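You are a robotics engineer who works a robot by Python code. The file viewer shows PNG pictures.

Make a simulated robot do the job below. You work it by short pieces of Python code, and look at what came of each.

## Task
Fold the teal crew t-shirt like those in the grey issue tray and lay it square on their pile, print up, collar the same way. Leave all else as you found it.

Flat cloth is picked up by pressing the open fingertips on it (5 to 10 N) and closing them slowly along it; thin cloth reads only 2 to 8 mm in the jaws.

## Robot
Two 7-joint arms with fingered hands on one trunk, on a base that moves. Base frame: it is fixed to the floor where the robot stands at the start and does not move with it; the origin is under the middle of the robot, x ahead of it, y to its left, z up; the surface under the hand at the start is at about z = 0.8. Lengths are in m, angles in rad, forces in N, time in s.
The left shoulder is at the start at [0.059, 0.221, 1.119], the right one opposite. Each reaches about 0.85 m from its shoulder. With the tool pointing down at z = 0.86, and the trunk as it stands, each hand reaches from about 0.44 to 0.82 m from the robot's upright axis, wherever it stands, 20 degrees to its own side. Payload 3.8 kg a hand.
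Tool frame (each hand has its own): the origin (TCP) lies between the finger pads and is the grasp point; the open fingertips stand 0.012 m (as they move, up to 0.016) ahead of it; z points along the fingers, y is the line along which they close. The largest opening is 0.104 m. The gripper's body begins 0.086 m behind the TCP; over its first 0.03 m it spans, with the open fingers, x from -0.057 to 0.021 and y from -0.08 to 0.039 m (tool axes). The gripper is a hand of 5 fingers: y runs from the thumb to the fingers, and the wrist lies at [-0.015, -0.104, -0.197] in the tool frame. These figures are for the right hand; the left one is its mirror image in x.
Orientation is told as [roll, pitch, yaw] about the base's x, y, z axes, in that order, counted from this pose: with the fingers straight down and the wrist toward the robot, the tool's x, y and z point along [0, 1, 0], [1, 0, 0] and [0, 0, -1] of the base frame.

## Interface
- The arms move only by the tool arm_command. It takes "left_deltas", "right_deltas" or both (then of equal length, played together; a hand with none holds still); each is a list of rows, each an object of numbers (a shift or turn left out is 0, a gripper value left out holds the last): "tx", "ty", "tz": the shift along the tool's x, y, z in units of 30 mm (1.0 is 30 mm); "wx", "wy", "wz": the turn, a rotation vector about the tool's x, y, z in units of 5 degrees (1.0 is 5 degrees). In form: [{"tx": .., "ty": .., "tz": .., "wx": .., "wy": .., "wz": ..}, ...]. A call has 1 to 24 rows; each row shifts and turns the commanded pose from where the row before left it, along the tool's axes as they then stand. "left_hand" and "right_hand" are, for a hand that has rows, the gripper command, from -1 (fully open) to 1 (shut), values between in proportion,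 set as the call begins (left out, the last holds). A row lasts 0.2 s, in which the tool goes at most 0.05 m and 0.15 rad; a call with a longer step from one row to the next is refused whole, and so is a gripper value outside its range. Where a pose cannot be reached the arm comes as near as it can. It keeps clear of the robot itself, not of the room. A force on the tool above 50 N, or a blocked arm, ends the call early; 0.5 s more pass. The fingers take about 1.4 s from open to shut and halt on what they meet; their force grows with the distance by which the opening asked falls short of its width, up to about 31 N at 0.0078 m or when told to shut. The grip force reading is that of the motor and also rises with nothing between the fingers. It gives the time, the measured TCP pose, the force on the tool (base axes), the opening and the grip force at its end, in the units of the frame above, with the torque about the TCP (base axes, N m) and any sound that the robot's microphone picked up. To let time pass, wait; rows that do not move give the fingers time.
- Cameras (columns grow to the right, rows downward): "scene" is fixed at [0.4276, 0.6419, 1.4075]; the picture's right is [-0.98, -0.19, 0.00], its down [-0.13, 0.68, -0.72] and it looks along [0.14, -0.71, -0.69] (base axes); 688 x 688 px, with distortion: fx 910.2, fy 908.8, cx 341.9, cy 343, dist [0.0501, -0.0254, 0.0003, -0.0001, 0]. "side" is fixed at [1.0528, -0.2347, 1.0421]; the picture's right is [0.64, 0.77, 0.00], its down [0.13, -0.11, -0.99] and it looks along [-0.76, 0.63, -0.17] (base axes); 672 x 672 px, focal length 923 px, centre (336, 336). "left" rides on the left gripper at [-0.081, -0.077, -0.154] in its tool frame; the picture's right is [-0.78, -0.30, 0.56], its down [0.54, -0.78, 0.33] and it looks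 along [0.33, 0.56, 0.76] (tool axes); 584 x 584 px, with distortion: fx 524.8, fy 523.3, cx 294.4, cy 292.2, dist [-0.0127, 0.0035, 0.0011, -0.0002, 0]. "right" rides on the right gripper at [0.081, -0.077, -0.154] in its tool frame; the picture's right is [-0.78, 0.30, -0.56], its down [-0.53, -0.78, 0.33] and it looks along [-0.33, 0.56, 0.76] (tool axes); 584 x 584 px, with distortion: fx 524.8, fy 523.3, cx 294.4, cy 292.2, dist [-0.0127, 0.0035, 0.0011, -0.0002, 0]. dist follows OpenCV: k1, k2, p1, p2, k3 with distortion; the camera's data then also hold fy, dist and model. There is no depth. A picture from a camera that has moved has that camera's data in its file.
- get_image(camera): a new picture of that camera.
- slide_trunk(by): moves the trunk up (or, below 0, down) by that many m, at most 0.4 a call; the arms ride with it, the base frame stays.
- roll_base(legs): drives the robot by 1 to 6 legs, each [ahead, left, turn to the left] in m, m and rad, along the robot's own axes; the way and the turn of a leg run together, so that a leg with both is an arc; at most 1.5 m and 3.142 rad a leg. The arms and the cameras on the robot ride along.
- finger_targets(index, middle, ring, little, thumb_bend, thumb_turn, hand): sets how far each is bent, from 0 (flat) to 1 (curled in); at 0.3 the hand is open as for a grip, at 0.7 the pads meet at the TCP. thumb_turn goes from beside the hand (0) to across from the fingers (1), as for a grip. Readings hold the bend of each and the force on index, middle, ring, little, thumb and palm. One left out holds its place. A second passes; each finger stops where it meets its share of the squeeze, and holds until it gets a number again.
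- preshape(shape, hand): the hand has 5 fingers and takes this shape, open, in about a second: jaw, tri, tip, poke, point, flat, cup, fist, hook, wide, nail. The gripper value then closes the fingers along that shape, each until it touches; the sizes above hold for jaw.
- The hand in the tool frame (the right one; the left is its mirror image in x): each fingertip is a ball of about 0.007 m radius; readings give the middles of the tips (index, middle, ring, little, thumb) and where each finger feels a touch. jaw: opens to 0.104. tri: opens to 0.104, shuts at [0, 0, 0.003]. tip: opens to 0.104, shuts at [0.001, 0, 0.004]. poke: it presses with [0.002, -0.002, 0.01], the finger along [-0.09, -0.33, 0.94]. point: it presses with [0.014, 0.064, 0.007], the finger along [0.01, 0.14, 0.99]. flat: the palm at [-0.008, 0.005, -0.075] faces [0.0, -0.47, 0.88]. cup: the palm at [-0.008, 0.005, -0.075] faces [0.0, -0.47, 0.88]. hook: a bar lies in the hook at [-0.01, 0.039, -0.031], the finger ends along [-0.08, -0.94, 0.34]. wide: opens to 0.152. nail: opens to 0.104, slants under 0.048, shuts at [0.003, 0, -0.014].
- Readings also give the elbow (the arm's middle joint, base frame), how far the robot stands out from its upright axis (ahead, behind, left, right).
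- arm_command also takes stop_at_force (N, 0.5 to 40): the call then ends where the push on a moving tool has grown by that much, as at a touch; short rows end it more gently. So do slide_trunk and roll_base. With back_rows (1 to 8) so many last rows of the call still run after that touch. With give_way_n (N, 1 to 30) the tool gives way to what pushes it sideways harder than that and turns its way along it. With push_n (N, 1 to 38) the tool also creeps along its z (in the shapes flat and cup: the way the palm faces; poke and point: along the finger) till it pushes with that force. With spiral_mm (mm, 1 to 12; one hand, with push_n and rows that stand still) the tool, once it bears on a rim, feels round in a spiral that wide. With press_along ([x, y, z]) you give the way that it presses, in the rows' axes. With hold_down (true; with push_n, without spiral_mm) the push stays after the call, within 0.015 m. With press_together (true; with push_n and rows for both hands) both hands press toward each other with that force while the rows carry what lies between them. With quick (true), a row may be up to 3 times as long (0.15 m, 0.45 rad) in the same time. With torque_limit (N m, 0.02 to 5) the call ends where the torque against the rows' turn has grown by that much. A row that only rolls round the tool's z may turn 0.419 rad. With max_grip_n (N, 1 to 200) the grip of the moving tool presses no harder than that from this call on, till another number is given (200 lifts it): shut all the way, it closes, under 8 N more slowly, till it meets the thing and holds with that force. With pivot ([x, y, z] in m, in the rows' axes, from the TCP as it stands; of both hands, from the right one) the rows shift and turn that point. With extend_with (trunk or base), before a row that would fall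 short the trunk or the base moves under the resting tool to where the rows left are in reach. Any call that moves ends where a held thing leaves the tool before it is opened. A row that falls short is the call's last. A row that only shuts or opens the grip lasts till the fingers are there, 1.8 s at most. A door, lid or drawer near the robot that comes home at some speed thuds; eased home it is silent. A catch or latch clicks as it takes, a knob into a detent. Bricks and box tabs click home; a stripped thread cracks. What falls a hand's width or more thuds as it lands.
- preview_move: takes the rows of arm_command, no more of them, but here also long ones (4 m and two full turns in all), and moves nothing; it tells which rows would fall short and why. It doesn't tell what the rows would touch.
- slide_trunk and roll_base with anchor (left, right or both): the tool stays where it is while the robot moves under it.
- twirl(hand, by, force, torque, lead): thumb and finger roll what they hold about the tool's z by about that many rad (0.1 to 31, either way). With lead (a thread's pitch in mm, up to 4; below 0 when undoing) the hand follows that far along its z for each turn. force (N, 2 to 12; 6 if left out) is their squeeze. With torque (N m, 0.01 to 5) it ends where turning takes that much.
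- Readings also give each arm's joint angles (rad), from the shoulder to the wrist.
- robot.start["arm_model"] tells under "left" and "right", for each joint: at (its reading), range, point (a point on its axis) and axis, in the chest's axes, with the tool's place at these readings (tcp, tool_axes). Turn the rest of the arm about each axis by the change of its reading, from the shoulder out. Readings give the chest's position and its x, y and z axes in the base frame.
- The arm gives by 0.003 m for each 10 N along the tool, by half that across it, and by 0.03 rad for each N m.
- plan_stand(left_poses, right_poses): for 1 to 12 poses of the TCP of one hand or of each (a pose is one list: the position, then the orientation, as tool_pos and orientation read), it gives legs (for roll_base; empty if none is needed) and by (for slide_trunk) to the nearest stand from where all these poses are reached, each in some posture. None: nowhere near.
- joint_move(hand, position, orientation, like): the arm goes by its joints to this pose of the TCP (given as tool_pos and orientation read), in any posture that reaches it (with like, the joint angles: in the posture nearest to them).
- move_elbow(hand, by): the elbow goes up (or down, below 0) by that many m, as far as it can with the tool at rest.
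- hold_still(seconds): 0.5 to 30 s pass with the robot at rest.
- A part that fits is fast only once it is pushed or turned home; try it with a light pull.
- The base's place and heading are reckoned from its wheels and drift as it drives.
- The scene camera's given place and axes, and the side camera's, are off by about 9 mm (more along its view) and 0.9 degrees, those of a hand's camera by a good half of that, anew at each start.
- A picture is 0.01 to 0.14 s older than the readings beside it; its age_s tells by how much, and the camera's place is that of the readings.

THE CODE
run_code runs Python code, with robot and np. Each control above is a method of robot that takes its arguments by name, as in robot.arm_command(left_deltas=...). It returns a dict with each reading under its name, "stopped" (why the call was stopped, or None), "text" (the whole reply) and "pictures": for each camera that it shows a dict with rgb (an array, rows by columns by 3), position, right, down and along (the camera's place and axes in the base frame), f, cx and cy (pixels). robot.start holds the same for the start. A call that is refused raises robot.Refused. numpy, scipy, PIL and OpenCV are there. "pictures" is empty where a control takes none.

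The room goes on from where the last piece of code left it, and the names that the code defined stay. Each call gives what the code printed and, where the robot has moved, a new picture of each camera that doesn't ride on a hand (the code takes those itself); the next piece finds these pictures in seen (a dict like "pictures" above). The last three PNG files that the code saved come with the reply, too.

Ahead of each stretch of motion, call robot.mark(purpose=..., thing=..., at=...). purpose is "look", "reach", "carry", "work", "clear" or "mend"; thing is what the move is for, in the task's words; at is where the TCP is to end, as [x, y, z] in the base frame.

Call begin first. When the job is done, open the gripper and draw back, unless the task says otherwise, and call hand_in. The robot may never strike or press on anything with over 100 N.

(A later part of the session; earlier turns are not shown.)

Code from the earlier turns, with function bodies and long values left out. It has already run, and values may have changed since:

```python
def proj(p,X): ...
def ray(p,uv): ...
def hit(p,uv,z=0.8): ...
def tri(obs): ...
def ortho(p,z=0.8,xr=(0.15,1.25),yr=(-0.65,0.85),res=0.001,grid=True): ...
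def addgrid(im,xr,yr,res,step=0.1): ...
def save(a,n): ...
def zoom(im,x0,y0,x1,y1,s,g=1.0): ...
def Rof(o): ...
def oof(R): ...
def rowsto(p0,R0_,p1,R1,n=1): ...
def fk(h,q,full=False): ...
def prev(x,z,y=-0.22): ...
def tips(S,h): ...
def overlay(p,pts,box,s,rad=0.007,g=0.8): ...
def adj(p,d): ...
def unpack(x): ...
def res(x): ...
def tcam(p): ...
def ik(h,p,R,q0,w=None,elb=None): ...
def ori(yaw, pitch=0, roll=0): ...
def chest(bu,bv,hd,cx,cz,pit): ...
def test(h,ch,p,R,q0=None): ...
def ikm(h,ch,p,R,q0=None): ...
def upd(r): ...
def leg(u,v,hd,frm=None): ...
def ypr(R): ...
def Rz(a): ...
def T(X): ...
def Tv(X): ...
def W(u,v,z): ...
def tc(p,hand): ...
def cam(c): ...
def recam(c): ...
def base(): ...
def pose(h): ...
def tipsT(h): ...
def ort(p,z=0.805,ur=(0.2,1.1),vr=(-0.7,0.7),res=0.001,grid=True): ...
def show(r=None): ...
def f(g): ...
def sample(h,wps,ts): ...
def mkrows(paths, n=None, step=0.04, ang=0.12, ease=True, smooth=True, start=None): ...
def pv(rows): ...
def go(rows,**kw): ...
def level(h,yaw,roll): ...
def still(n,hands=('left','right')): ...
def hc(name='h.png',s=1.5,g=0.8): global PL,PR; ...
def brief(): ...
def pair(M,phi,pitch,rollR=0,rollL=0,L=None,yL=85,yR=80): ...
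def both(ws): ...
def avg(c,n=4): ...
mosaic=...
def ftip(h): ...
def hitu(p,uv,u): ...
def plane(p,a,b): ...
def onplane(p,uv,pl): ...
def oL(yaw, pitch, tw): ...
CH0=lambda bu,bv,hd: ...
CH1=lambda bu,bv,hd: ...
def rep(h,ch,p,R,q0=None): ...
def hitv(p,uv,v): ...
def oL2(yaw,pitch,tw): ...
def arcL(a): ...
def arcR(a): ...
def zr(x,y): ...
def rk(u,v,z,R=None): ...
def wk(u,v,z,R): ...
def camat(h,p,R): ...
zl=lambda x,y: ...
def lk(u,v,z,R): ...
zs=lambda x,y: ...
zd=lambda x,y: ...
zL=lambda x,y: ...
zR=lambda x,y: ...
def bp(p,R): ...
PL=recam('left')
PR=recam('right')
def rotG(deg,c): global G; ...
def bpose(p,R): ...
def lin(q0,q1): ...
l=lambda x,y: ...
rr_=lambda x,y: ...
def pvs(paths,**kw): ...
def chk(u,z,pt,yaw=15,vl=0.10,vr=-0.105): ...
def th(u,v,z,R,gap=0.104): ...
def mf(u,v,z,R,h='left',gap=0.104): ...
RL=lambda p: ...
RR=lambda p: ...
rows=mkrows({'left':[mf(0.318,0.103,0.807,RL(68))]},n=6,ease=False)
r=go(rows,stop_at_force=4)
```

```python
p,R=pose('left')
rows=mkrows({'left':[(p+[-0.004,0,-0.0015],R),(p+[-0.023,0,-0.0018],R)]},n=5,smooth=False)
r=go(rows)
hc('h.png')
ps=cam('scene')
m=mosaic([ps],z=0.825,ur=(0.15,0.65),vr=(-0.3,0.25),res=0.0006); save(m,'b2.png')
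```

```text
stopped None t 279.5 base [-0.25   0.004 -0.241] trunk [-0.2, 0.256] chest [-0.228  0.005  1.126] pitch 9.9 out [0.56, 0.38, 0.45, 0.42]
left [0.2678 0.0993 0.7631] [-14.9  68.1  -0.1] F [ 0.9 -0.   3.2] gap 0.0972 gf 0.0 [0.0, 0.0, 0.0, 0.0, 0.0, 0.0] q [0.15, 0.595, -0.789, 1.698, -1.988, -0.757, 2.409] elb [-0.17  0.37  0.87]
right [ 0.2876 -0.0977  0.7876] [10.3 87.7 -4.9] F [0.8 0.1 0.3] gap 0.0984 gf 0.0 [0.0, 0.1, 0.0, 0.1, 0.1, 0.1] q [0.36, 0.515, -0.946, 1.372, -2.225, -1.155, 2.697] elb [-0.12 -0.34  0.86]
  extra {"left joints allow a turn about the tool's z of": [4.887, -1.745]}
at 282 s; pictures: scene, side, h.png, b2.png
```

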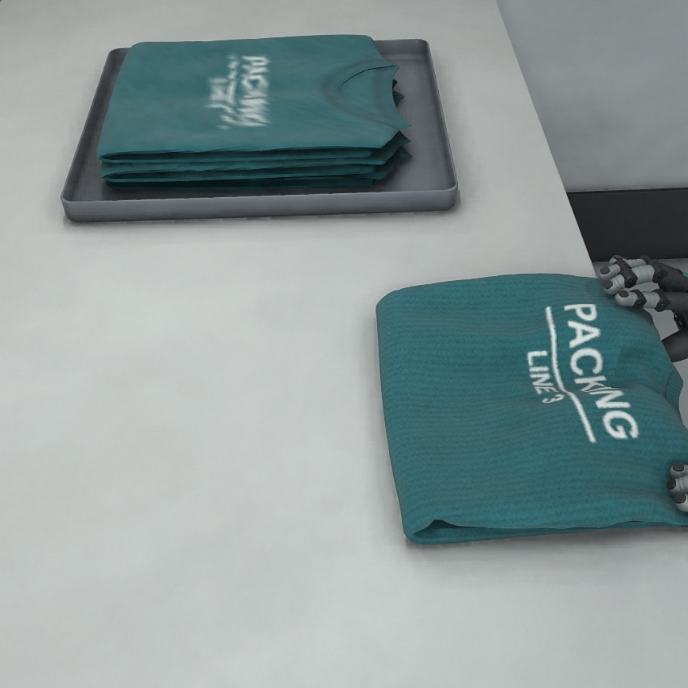

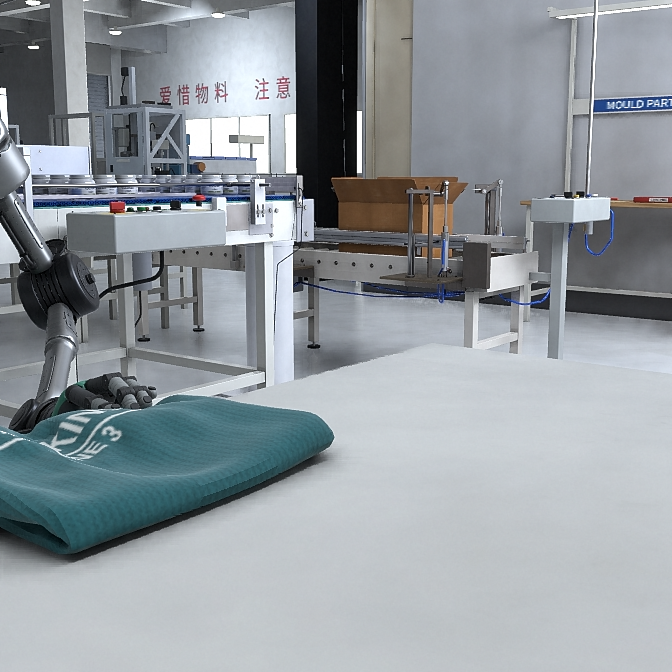

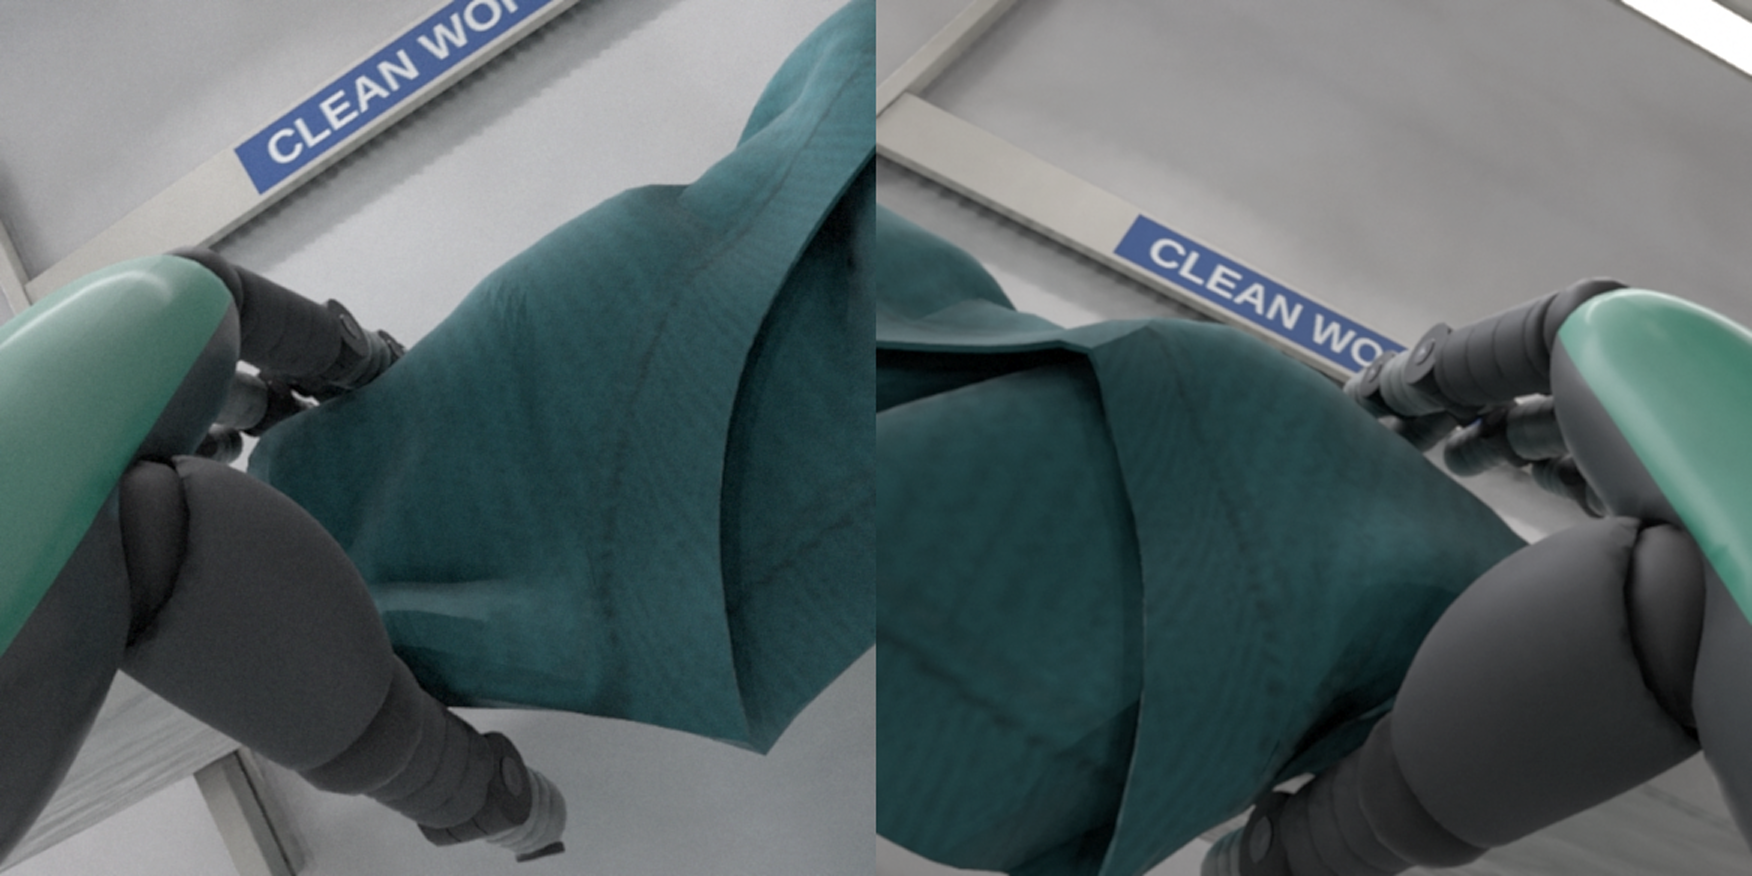

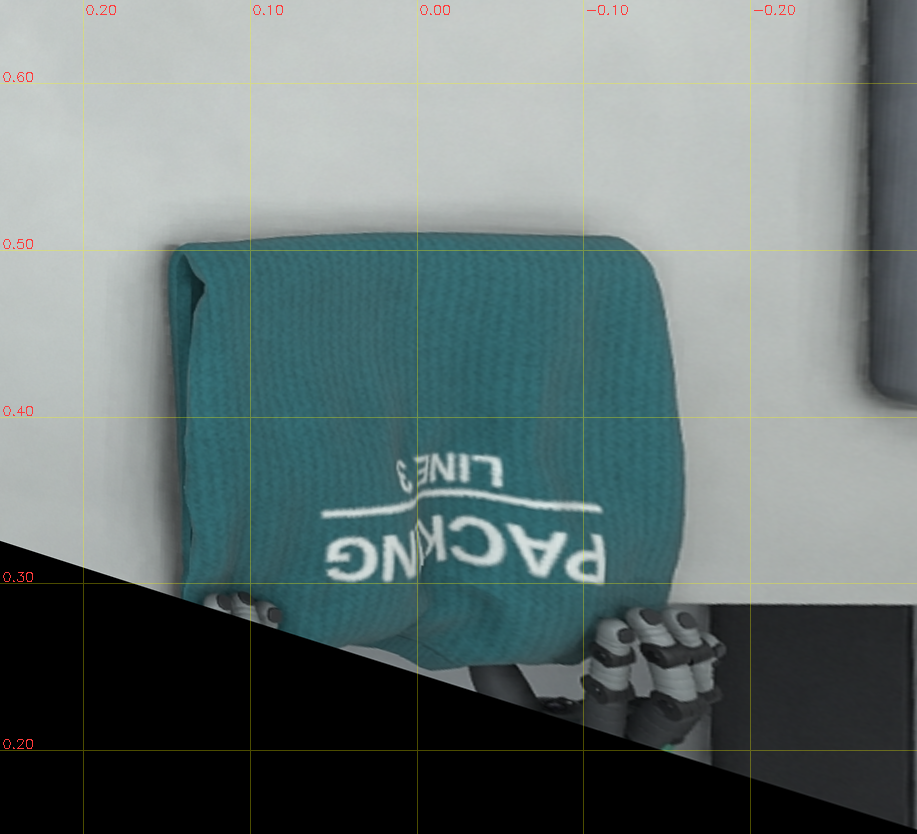

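```python
robot.mark(purpose='reach',thing='open end of the folded t-shirt',at=W(0.255,0.10,0.814).tolist())
rows=mkrows({'left':[mf(0.293,0.106,0.823,RL(78)),mf(0.290,0.110,0.828,RL(92))]},n=5)
x=pv(rows)
r=go(rows)
print(np.round(tipsT('left'),3))
hc('h0.png')
```

```text
5 rows: ['every row is in reach']
stopped None t 283.8 base [-0.25   0.004 -0.241] trunk [-0.2, 0.256] chest [-0.228  0.005  1.126] pitch 9.9 out [0.56, 0.38, 0.4, 0.43]
left [0.2853 0.0992 0.7672] [ 167.6   88.  -177.2] F [-0.3  0.2  0.1] gap 0.0969 gf 0.0 [0.0, 0.0, 0.1, 0.0, 0.0, 0.0] q [0.382, 0.41, -0.949, 1.171, -2.321, -1.297, 2.773] elb [-0.11  0.32  0.85]
right [ 0.2878 -0.0979  0.7874] [10.2 87.6 -4.8] F [ 0.7 -0.2  0.1] gap 0.0984 gf 0.0 [0.0, 0.0, 0.0, 0.0, 0.0, 0.1] q [0.358, 0.515, -0.946, 1.372, -2.225, -1.154, 2.697] elb [-0.12 -0.34  0.86]
  extra {"left joints allow a turn about the tool's z of": [2.618, -0.524]}
[[0.285 0.092 0.823]
 [0.29  0.109 0.826]
 [0.29  0.126 0.828]
 [0.276 0.147 0.823]
 [0.288 0.099 0.708]]
at 285 s; pictures: scene, side, h0.png
```

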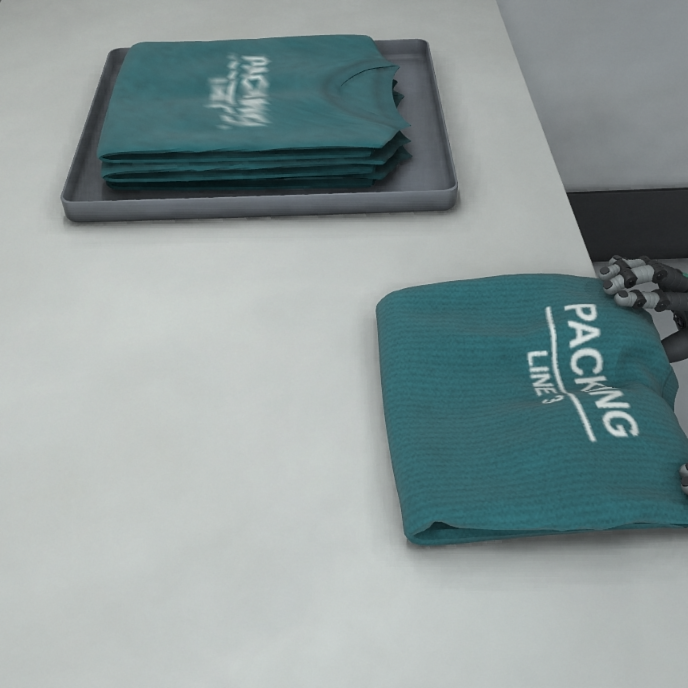

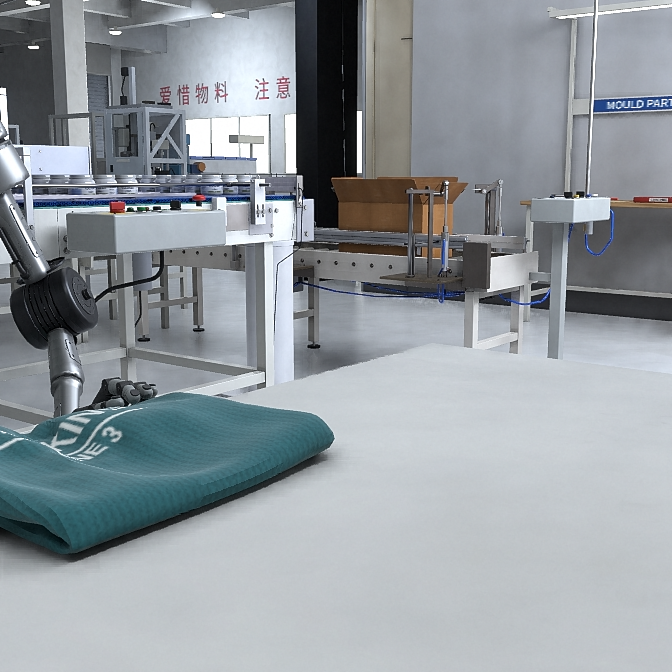

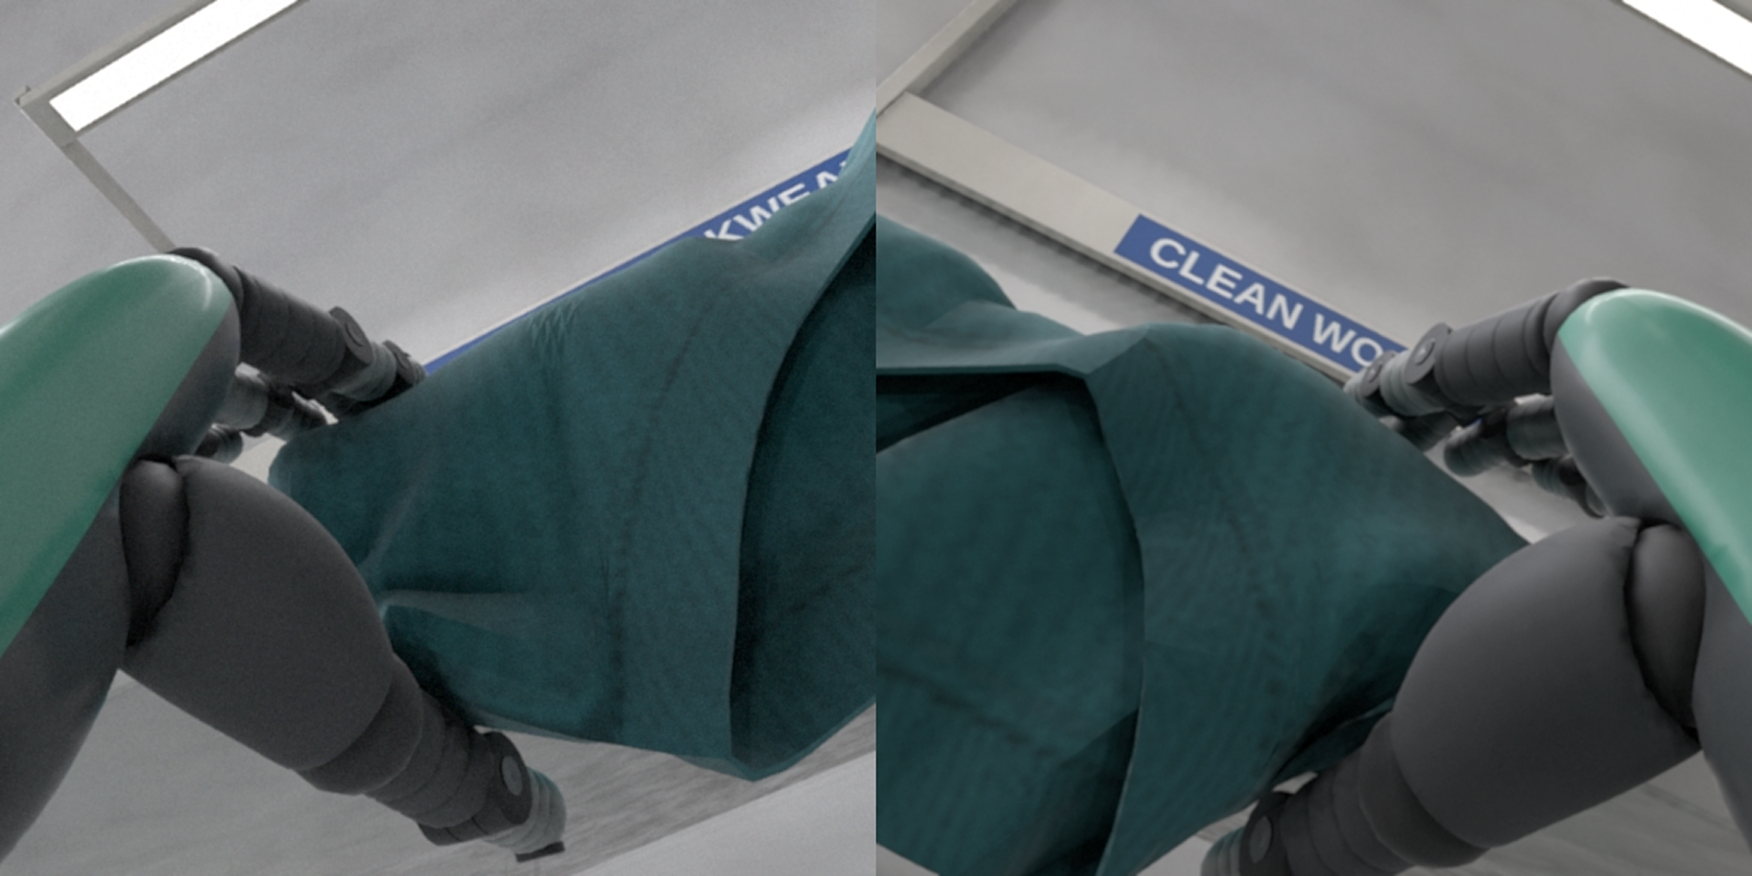

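```python
g=0.072
pl=[th(0.287,0.10,0.742,RL(92),g),th(0.286,0.10,0.756,RL(92),g),th(0.274,0.10,0.767,RL(92),g),th(0.252,0.10,0.777,RL(92),g)]
pr=[th(0.287,-0.099,0.749,RR(89),g),th(0.286,-0.10,0.757,RR(90),g),th(0.274,-0.101,0.767,RR(91),g),th(0.254,-0.102,0.777,RR(92),g)]
for p,R in pl+pr: print(np.round(p,3))
rows=mkrows({'left':pl,'right':pr},n=9)
x=pv(rows)
c=1-2*g/0.104
r=go(rows,left_hand=c,right_hand=c)
print(np.round(tipsT('left'),3));print(np.round(tipsT('right'),3))
hc('h0.png')
```

```text
[0.284 0.101 0.786]
[0.283 0.101 0.8  ]
[0.271 0.101 0.811]
[0.249 0.101 0.821]
[ 0.286 -0.099  0.793]
[ 0.284 -0.101  0.801]
[ 0.271 -0.102  0.811]
[ 0.251 -0.103  0.821]
9 rows: ['every row is in reach']
stopped stopped in row 9 (right hand): the held thing left the tool; the commanded pose is now the measured one t 289.2 base [-0.25   0.004 -0.241] trunk [-0.201, 0.256] chest [-0.228  0.005  1.127] pitch 9.9 out [0.52, 0.38, 0.44, 0.44]
left [0.2556 0.1011 0.8182] [ 168.1   88.3 -177. ] F [-0.1  0.   0.1] gap 0.0708 gf 0.2 [0.0, 0.1, 0.1, 0.0, 0.0, 0.0] q [0.255, 0.552, -0.888, 1.525, -2.278, -1.178, 2.634] elb [-0.15  0.36  0.86]
right [ 0.257  -0.1032  0.818 ] [-157.9   88.3 -172.8] F [0.4 0.1 0.5] gap 0.0666 gf 0.1 [0.1, 0.1, 0.0, 0.0, 0.0, 0.0] q [0.293, 0.59, -0.937, 1.52, -2.231, -1.204, 2.642] elb [-0.14 -0.36  0.87]
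  extra {"left joints allow a turn about the tool's z of": [2.618, -0.873], "right joints allow a turn about the tool's z of": [0.873, -2.618], 'stopped in row 9 (right hand)': 'the held thing left the tool; the commanded pose is now the measured one'}
[[0.256 0.094 0.861]
 [0.261 0.111 0.861]
 [0.261 0.129 0.862]
 [0.253 0.146 0.863]
 [0.26  0.1   0.774]]
[[ 0.257 -0.097  0.86 ]
 [ 0.262 -0.113  0.86 ]
 [ 0.264 -0.13   0.862]
 [ 0.254 -0.149  0.863]
 [ 0.261 -0.103  0.774]]
at 290 s; pictures: scene, side, h0.png
```

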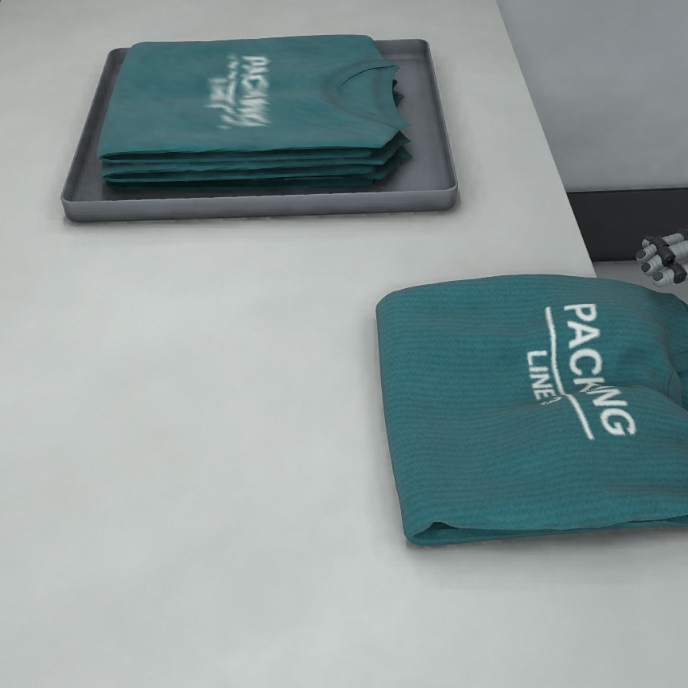

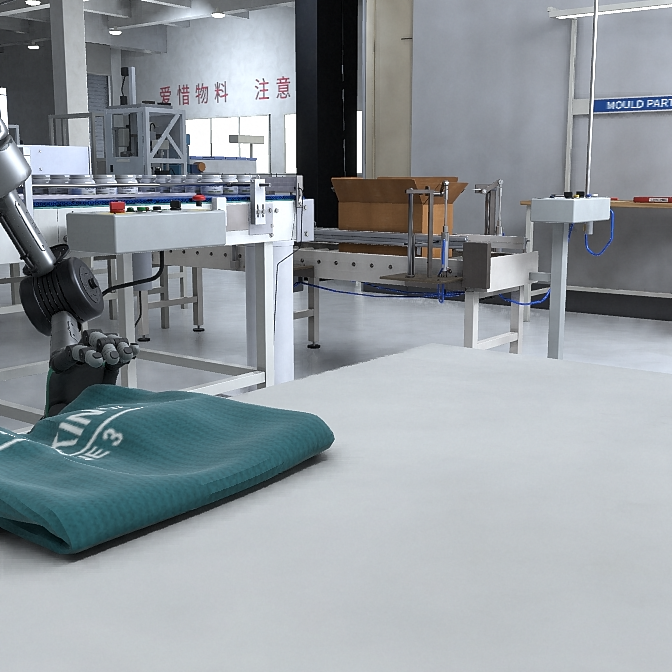

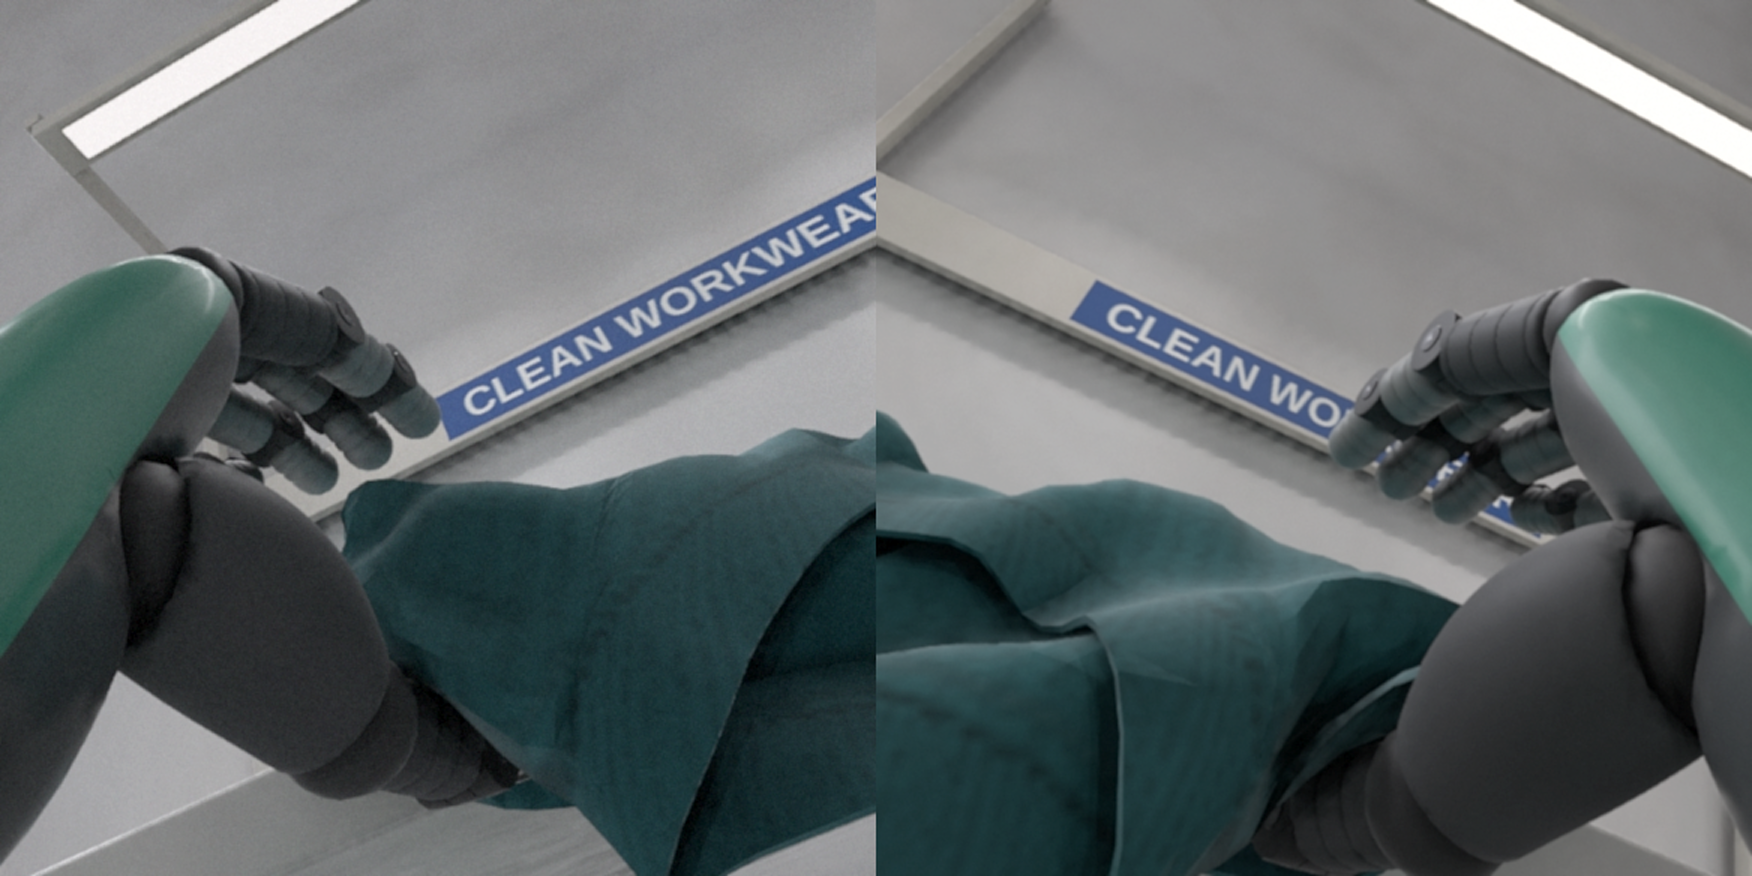

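```python
save(zoom(PL['rgb'],200,380,460,584,5,0.5),'b1.png')
save(zoom(PR['rgb'],160,380,420,584,5,0.5),'b2.png')
print(proj(PL,tipsT('left')[4]),proj(PR,tipsT('right')[4]))
for uv in [(490,800),(540,808),(575,805)]:
    print('L',[np.round(hitu(PL,(uv[0]/1.5,uv[1]/1.5),u),3) for u in (0.24,0.26,0.275)])
for uv in [(1222,872),(1255,845),(1290,872)]:
    print('R',[np.round(hitu(PR,((uv[0]-876)/1.5,uv[1]/1.5),u),3) for u in (0.24,0.26,0.275)])
```

```text
[339.20323428 499.92830679] [261.15583777 518.95618156]
L [array([0.24 , 0.102, 0.763]), array([0.26 , 0.107, 0.766]), array([0.275, 0.111, 0.769])]
L [array([0.24 , 0.094, 0.758]), array([0.26 , 0.098, 0.762]), array([0.275, 0.101, 0.764])]
L [array([0.24 , 0.088, 0.757]), array([0.26 , 0.091, 0.76 ]), array([0.275, 0.093, 0.762])]
R [array([ 0.24 , -0.095,  0.752]), array([ 0.26 , -0.099,  0.754]), array([ 0.275, -0.102,  0.756])]
R [array([ 0.24 , -0.099,  0.758]), array([ 0.26 , -0.104,  0.761]), array([ 0.275, -0.108,  0.763])]
R [array([ 0.24 , -0.106,  0.756]), array([ 0.26 , -0.112,  0.759]), array([ 0.275, -0.117,  0.761])]
at 290 s; pictures: b1.png, b2.png
```

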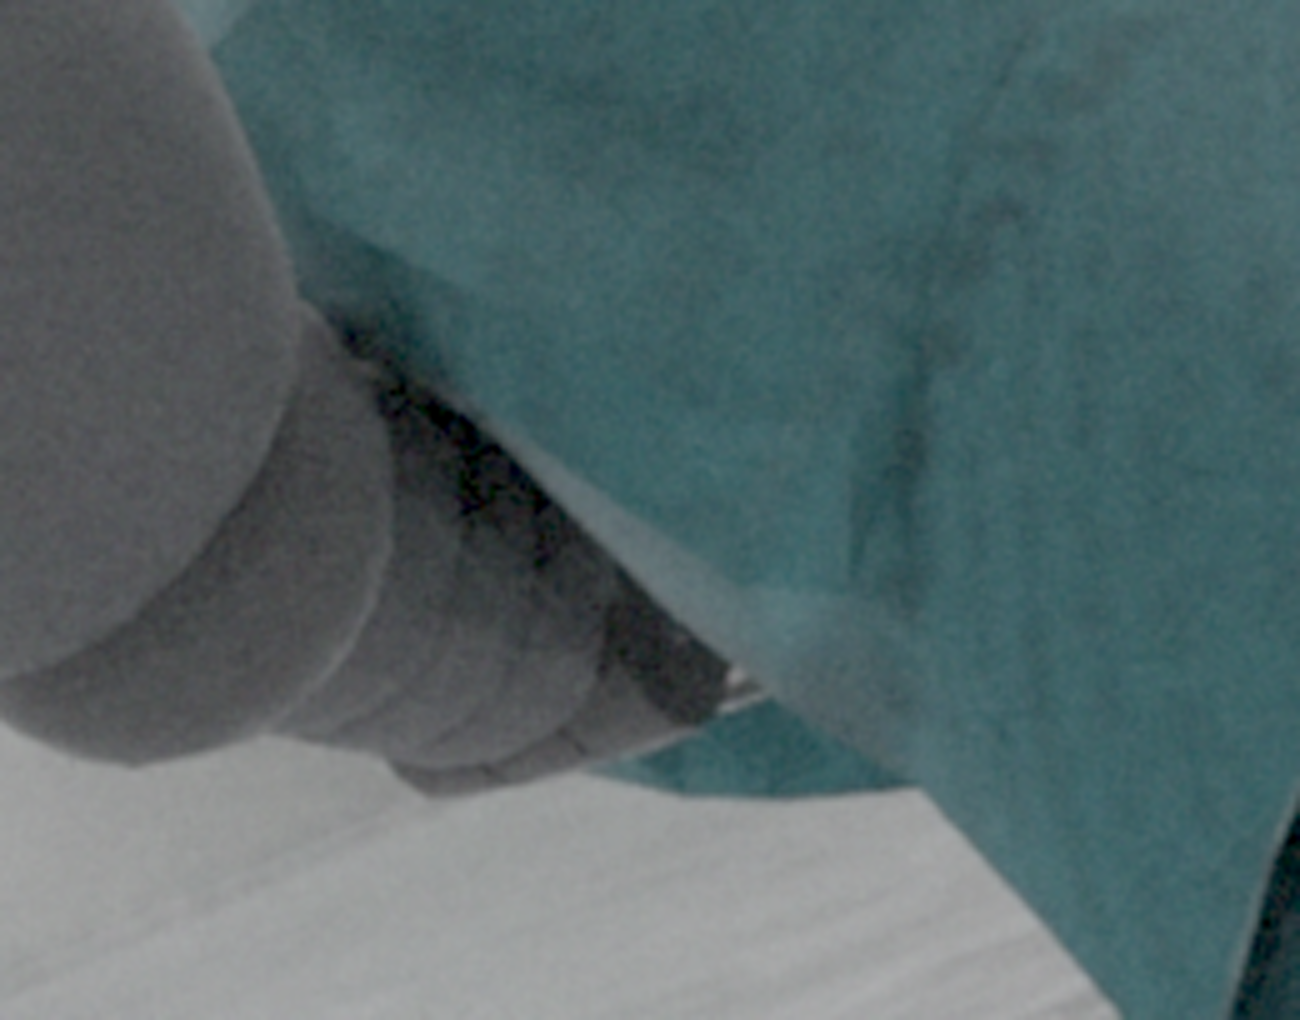

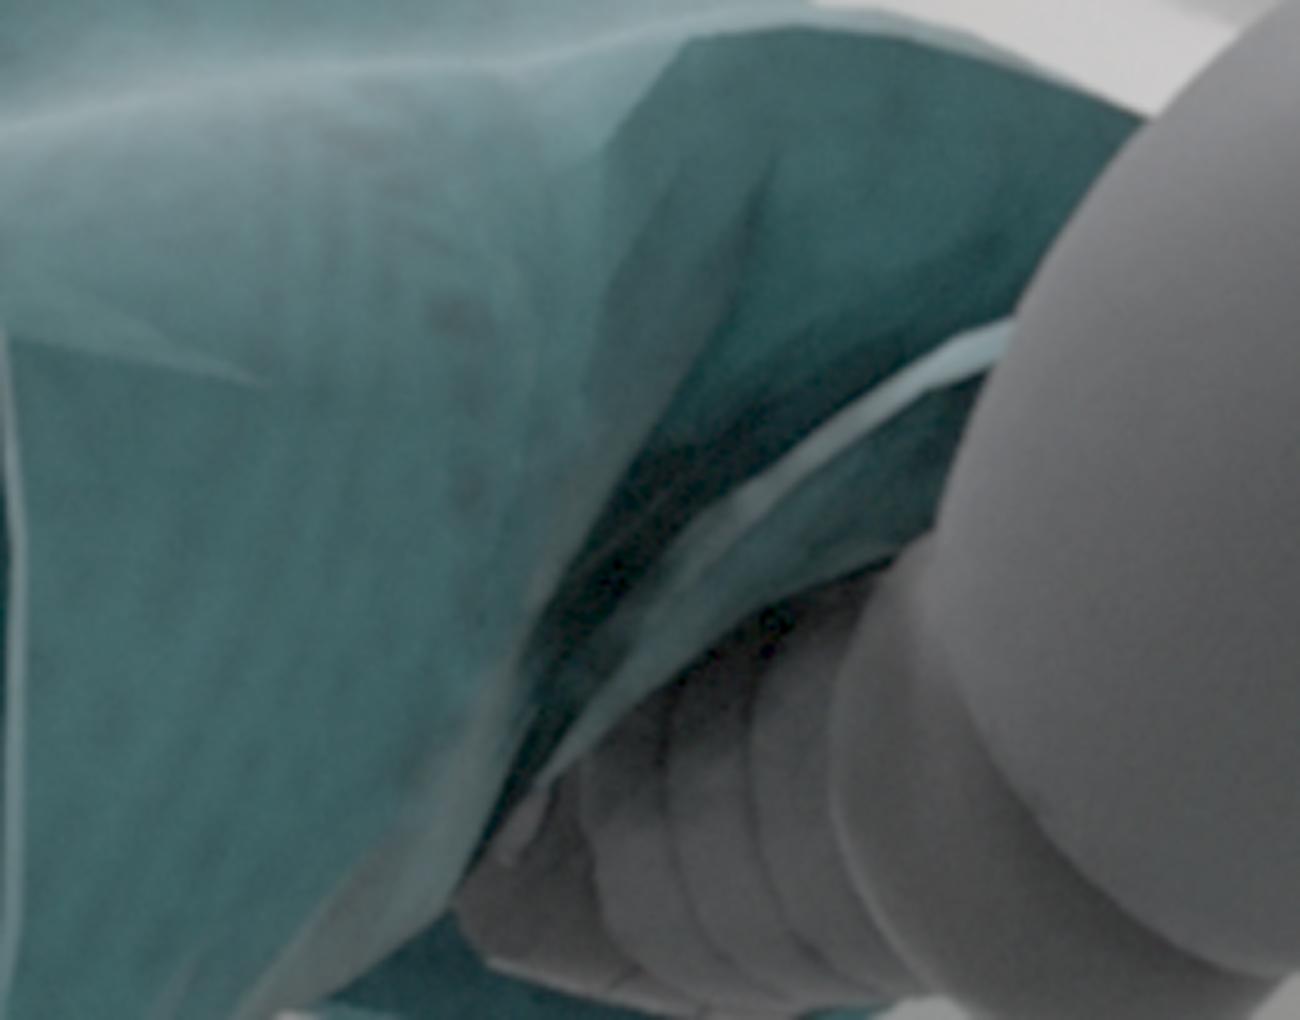

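```python
pl,Rl=pose('left'); pr,Rr=pose('right')
rows=mkrows({'left':[(np.array([0.258,0.101,0.820]),RL(90))],'right':[(np.array([0.258,-0.103,0.820]),RR(90))]},n=7)
r=go(rows,left_hand=1,right_hand=1)
print(np.round(tipsT('left'),3));print(np.round(tipsT('right'),3))
hc('h0.png',g=0.65)
```

```text
stopped None t 291.5 base [-0.25   0.004 -0.241] trunk [-0.201, 0.256] chest [-0.228  0.005  1.127] pitch 9.9 out [0.53, 0.38, 0.44, 0.45]
left [0.2576 0.101  0.82  ] [-131.8   89.8 -116.9] F [-0.2 -0.1  0.2] gap 0.0258 gf 0.0 [0.0, 0.0, 0.0, 0.0, 0.1, 0.0] q [0.248, 0.565, -0.88, 1.557, -2.255, -1.138, 2.616] elb [-0.15  0.36  0.86]
right [ 0.2578 -0.1025  0.8206] [-79.8  89.8 -94.9] F [0.8 0.  0.2] gap 0.0291 gf 0.1 [0.0, 0.0, 0.0, 0.0, 0.0, 0.0] q [0.283, 0.607, -0.929, 1.56, -2.204, -1.164, 2.621] elb [-0.15 -0.36  0.87]
  extra {"left joints allow a turn about the tool's z of": [2.618, -1.047], "right joints allow a turn about the tool's z of": [1.047, -2.618]}
[[0.26  0.094 0.837]
 [0.265 0.11  0.838]
 [0.265 0.128 0.838]
 [0.258 0.146 0.84 ]
 [0.26  0.101 0.796]]
[[ 0.26  -0.096  0.842]
 [ 0.264 -0.112  0.838]
 [ 0.266 -0.129  0.837]
 [ 0.257 -0.147  0.839]
 [ 0.26  -0.101  0.798]]
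at 292 s; pictures: scene, side, h0.png
```

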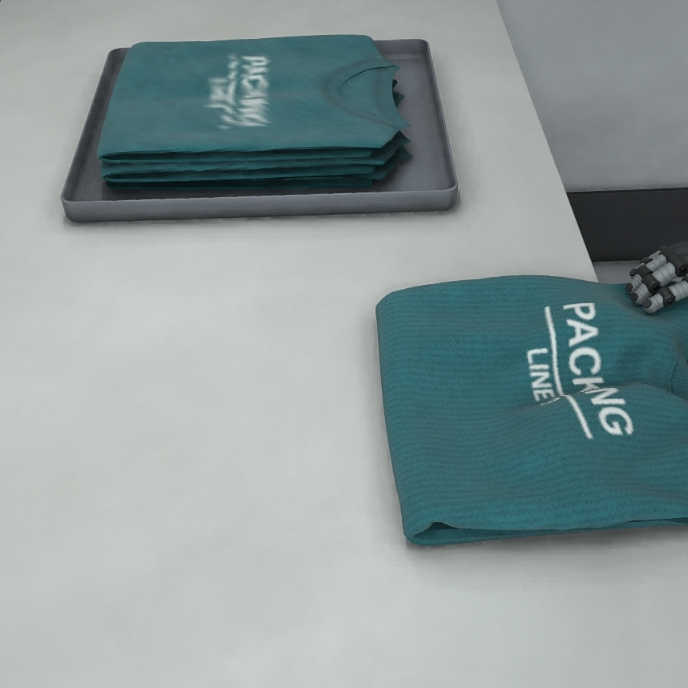

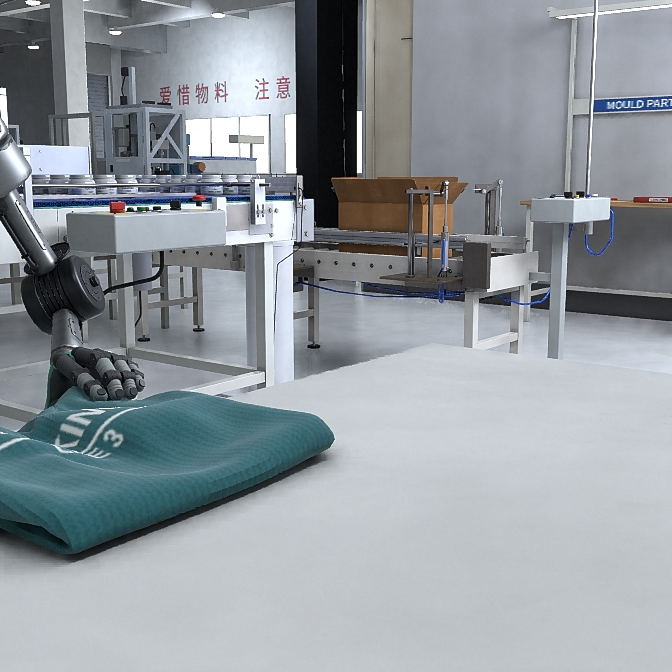

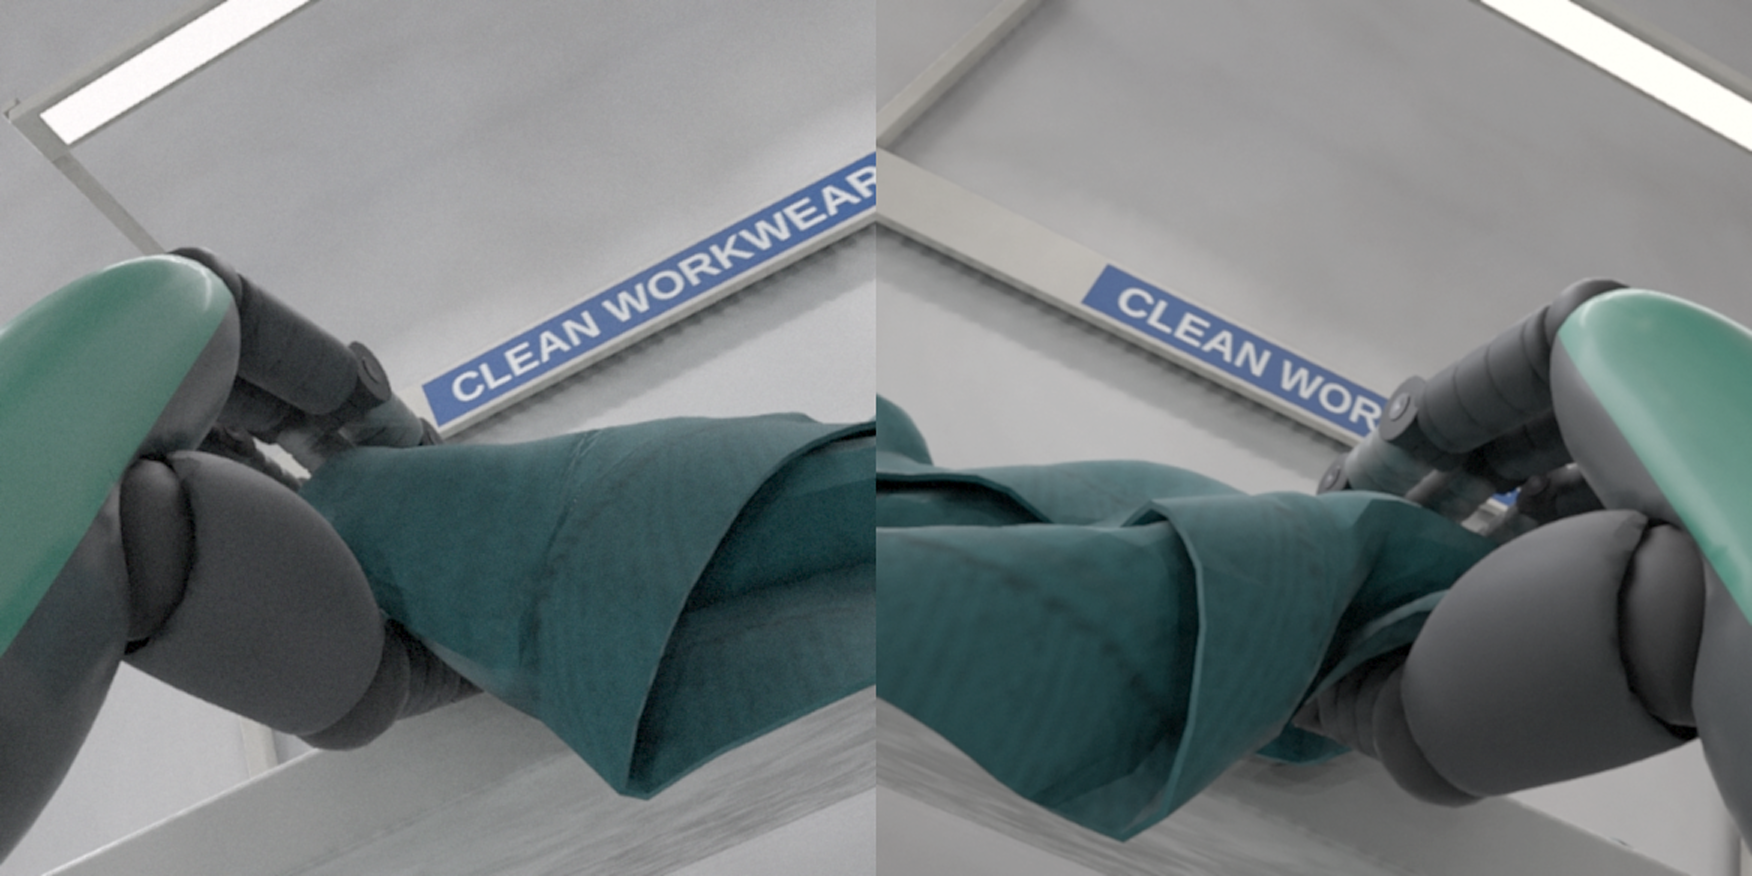

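```python
r=robot.hold_still(seconds=0.6); upd(r); show()
print(np.round(tipsT('left'),3));print(np.round(tipsT('right'),3))
hc('h0.png',g=0.65)
save(zoom(PL['rgb'],200,330,460,560,5,0.5),'b1.png')
save(zoom(PR['rgb'],160,330,420,560,5,0.5),'b2.png')
```

```text
stopped None t 294.3 base [-0.25   0.004 -0.241] trunk [-0.201, 0.256] chest [-0.228  0.005  1.127] pitch 9.9 out [0.53, 0.38, 0.44, 0.45]
left [0.2576 0.1009 0.8202] [-135.1   89.7 -120.2] F [-0.2 -0.2  0.1] gap 0.0 gf 30.7 [0.1, 0.0, 0.1, 0.0, 0.0, 0.0] q [0.248, 0.565, -0.88, 1.557, -2.255, -1.138, 2.616] elb [-0.15  0.36  0.86]
right [ 0.2577 -0.1027  0.8206] [-103.6   89.8 -118.6] F [ 0.6 -0.   0.5] gap 0.0 gf 30.6 [0.0, 0.0, 0.1, 0.0, 0.0, 0.0] q [0.284, 0.607, -0.929, 1.559, -2.206, -1.166, 2.621] elb [-0.15 -0.36  0.87]
  extra {'left_mean force': [-0.27, -0.17, -0.01], 'right_mean force': [0.8, 0.16, 0.4]}
[[0.261 0.093 0.825]
 [0.263 0.11  0.824]
 [0.265 0.128 0.82 ]
 [0.257 0.145 0.823]
 [0.262 0.099 0.807]]
[[ 0.261 -0.094  0.826]
 [ 0.266 -0.112  0.823]
 [ 0.265 -0.129  0.82 ]
 [ 0.256 -0.146  0.823]
 [ 0.262 -0.1    0.808]]
at 294 s; pictures: scene, side, h0.png, b1.png, b2.png
```

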